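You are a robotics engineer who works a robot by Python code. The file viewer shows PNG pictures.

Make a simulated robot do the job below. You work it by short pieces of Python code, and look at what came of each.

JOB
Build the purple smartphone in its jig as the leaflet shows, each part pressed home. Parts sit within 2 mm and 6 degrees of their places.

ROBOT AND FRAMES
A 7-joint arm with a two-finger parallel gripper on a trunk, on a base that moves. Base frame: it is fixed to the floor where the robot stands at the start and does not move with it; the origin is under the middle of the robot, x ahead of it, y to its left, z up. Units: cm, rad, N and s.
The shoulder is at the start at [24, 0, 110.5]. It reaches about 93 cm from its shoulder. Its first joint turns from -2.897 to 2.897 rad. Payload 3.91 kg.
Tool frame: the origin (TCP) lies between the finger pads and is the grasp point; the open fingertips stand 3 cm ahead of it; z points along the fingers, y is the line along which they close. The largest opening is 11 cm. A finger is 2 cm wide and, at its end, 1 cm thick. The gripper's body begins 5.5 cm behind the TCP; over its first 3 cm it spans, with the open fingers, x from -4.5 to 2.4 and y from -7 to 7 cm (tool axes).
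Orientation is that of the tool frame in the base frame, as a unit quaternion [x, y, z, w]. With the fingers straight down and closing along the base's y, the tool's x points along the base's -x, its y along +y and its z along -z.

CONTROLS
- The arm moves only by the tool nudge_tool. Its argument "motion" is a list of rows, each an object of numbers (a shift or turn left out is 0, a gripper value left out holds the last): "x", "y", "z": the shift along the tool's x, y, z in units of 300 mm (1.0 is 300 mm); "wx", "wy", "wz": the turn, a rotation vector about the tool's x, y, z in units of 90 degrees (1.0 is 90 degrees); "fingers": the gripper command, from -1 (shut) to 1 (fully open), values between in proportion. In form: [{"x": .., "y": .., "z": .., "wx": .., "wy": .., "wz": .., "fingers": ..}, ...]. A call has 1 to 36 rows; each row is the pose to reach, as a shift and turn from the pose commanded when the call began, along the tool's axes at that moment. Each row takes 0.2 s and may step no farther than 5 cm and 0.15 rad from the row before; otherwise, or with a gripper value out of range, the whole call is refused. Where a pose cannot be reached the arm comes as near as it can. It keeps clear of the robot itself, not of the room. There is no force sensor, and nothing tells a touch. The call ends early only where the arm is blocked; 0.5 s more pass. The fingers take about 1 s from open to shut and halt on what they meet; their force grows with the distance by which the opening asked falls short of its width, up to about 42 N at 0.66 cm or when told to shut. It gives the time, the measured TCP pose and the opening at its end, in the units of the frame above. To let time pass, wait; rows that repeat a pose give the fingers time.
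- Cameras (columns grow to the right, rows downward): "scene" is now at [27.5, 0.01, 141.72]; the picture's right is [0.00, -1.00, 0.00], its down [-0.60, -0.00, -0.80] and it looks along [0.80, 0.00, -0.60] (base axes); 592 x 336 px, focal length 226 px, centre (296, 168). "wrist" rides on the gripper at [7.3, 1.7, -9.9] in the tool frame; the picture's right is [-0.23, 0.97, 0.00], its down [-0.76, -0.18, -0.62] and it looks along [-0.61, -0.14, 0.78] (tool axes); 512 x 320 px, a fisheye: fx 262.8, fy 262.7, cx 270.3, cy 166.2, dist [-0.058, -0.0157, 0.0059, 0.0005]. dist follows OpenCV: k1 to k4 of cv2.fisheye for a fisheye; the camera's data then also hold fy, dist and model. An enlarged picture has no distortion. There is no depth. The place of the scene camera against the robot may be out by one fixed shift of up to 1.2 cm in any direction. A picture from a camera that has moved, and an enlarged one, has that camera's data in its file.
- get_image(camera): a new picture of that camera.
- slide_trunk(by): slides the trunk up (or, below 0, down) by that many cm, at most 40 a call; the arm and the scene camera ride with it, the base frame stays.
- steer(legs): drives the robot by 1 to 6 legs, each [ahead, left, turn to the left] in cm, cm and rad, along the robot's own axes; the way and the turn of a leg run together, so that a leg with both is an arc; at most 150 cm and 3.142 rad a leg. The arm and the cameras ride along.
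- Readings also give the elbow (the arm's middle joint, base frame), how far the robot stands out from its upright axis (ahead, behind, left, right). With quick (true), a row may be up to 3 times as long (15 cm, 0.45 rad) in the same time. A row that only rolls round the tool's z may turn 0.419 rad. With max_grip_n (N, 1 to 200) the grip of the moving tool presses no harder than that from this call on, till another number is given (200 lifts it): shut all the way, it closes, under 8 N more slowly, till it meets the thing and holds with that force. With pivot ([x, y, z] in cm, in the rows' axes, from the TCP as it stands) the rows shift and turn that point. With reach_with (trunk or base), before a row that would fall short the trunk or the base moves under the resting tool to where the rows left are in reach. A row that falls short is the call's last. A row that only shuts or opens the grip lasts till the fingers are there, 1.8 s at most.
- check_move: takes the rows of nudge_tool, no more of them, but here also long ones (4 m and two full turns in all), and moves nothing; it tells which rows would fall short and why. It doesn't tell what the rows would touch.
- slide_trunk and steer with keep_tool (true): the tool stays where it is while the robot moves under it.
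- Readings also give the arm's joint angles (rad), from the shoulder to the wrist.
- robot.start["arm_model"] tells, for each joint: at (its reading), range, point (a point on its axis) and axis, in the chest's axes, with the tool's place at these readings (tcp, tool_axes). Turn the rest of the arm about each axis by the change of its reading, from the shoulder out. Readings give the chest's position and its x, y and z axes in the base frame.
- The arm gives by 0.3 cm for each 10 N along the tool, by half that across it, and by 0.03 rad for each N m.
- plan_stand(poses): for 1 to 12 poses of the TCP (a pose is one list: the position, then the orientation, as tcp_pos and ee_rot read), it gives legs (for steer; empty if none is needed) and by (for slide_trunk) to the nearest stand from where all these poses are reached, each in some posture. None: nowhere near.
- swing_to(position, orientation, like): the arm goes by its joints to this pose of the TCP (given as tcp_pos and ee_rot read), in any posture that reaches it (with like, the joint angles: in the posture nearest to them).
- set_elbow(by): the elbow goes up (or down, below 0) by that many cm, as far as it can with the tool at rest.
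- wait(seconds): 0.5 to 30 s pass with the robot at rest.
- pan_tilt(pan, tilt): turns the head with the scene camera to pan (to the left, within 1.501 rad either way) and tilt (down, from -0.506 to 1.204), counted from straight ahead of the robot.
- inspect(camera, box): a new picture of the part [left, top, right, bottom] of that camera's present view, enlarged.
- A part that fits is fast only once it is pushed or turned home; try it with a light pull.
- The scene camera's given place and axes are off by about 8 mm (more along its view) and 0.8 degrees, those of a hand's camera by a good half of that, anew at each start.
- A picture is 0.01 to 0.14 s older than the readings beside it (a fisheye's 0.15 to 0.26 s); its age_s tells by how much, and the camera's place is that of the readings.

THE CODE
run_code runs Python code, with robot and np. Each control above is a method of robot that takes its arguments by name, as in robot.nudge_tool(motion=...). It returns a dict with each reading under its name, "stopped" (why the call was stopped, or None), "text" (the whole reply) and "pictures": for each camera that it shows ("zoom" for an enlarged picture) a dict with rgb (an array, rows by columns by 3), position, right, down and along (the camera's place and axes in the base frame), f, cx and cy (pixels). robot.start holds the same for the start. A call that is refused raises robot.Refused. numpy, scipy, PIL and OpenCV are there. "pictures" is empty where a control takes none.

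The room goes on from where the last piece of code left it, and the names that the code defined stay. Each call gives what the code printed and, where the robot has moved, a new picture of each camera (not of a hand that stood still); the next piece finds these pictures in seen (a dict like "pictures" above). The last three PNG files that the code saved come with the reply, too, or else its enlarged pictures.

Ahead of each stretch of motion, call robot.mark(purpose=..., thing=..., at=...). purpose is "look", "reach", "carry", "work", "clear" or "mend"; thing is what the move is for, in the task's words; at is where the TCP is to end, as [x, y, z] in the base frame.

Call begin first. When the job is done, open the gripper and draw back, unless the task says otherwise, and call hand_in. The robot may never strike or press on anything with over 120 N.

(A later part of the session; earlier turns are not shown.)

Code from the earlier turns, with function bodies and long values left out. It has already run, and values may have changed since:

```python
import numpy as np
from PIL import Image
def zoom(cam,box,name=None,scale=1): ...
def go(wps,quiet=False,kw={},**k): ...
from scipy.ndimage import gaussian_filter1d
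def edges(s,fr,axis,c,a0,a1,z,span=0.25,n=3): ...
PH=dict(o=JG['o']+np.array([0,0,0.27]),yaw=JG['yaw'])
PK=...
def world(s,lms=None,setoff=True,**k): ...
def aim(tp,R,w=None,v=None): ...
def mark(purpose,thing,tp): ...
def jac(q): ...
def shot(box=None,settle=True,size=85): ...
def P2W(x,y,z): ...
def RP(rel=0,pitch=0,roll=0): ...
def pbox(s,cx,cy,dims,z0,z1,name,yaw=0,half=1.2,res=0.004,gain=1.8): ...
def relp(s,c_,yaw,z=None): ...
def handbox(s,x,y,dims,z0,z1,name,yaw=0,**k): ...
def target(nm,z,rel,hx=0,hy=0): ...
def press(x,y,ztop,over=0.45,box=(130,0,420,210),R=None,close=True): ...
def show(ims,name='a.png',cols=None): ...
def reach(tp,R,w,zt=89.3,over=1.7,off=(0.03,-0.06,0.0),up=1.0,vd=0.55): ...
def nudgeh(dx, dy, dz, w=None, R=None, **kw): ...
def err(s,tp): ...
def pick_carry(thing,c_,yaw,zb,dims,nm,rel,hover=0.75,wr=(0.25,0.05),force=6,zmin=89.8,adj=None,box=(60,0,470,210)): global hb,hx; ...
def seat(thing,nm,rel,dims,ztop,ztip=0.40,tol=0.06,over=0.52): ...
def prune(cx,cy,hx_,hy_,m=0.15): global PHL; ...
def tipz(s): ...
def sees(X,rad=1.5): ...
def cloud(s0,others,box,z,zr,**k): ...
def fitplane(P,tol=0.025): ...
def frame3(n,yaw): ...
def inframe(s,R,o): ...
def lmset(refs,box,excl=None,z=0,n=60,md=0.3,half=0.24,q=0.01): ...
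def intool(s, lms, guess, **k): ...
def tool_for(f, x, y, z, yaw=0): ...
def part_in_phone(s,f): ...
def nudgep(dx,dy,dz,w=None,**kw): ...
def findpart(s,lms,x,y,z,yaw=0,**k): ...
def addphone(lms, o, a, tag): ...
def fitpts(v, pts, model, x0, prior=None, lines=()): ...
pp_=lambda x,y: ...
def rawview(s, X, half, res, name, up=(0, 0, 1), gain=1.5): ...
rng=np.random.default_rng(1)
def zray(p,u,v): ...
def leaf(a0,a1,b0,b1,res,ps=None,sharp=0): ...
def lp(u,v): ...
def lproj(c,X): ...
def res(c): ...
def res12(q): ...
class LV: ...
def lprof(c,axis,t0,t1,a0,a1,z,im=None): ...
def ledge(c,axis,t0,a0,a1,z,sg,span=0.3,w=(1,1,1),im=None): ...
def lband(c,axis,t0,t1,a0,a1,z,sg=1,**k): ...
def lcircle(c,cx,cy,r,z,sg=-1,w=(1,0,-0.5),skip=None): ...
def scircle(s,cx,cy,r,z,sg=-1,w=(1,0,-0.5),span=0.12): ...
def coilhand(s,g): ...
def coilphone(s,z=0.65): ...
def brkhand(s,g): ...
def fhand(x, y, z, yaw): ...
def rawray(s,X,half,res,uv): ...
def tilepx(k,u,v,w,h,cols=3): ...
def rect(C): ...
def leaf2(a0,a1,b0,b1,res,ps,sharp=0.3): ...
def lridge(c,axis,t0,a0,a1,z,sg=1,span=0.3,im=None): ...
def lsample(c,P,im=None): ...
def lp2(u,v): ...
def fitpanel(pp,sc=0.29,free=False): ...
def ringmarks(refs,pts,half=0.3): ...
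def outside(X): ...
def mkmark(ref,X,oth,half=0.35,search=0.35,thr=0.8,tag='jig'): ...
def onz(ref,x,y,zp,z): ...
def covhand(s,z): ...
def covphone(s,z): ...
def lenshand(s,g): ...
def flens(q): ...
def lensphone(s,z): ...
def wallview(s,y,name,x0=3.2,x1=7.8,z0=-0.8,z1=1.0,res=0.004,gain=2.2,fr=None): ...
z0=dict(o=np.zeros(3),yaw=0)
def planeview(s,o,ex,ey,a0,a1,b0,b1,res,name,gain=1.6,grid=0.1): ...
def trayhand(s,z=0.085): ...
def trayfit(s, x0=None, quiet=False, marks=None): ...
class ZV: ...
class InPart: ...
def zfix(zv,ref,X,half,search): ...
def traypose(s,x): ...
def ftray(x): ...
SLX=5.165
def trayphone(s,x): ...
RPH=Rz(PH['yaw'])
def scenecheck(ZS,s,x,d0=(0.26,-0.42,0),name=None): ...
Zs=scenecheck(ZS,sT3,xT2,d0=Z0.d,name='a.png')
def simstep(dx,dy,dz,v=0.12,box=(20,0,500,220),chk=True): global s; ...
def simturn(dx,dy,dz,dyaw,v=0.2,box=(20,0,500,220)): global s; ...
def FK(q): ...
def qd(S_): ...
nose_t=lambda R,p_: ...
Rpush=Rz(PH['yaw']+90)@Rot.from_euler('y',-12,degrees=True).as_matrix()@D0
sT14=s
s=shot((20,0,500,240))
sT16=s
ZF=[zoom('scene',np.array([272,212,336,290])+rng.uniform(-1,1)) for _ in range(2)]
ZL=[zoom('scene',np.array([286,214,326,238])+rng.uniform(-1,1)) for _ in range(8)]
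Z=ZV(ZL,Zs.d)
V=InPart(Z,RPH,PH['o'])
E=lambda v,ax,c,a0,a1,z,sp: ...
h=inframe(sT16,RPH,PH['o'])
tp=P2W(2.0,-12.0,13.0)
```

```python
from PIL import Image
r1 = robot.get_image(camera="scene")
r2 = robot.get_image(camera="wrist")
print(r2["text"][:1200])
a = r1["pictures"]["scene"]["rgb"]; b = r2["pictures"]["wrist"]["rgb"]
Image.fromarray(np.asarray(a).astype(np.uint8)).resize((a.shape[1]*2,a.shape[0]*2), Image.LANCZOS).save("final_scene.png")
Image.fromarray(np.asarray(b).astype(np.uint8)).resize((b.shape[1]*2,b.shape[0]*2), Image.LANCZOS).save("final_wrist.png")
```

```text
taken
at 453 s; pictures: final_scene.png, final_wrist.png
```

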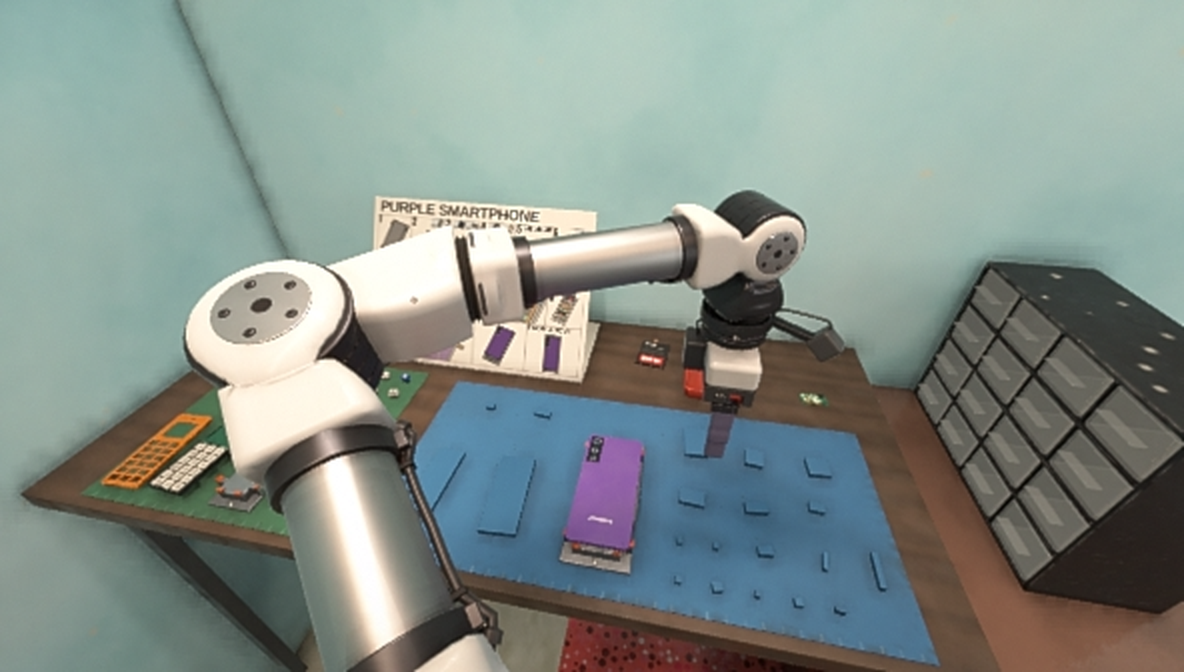

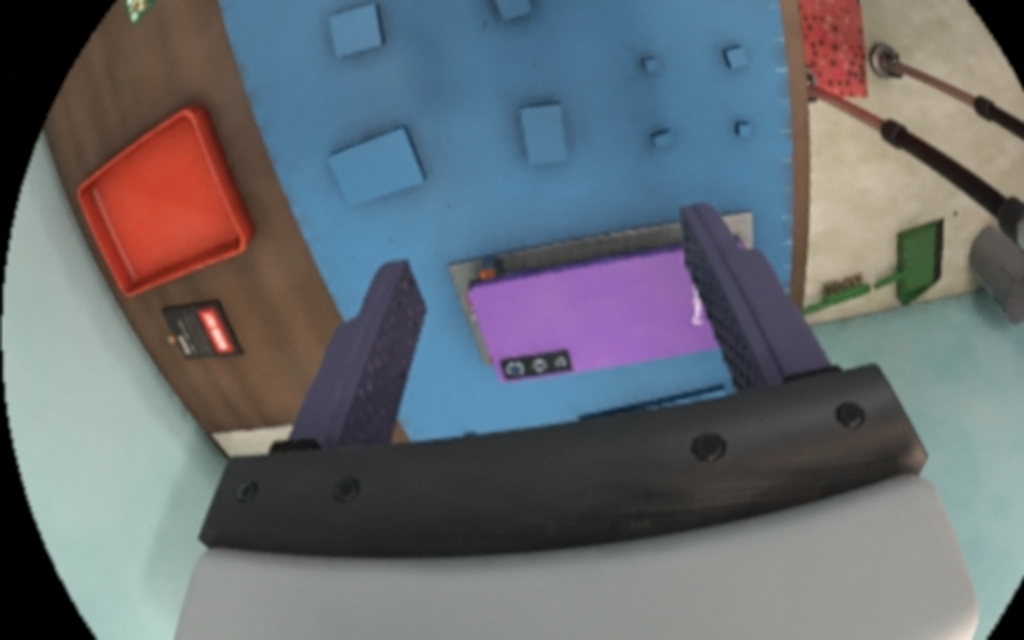

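Request:
hand_in()

```text
Handed in.
```

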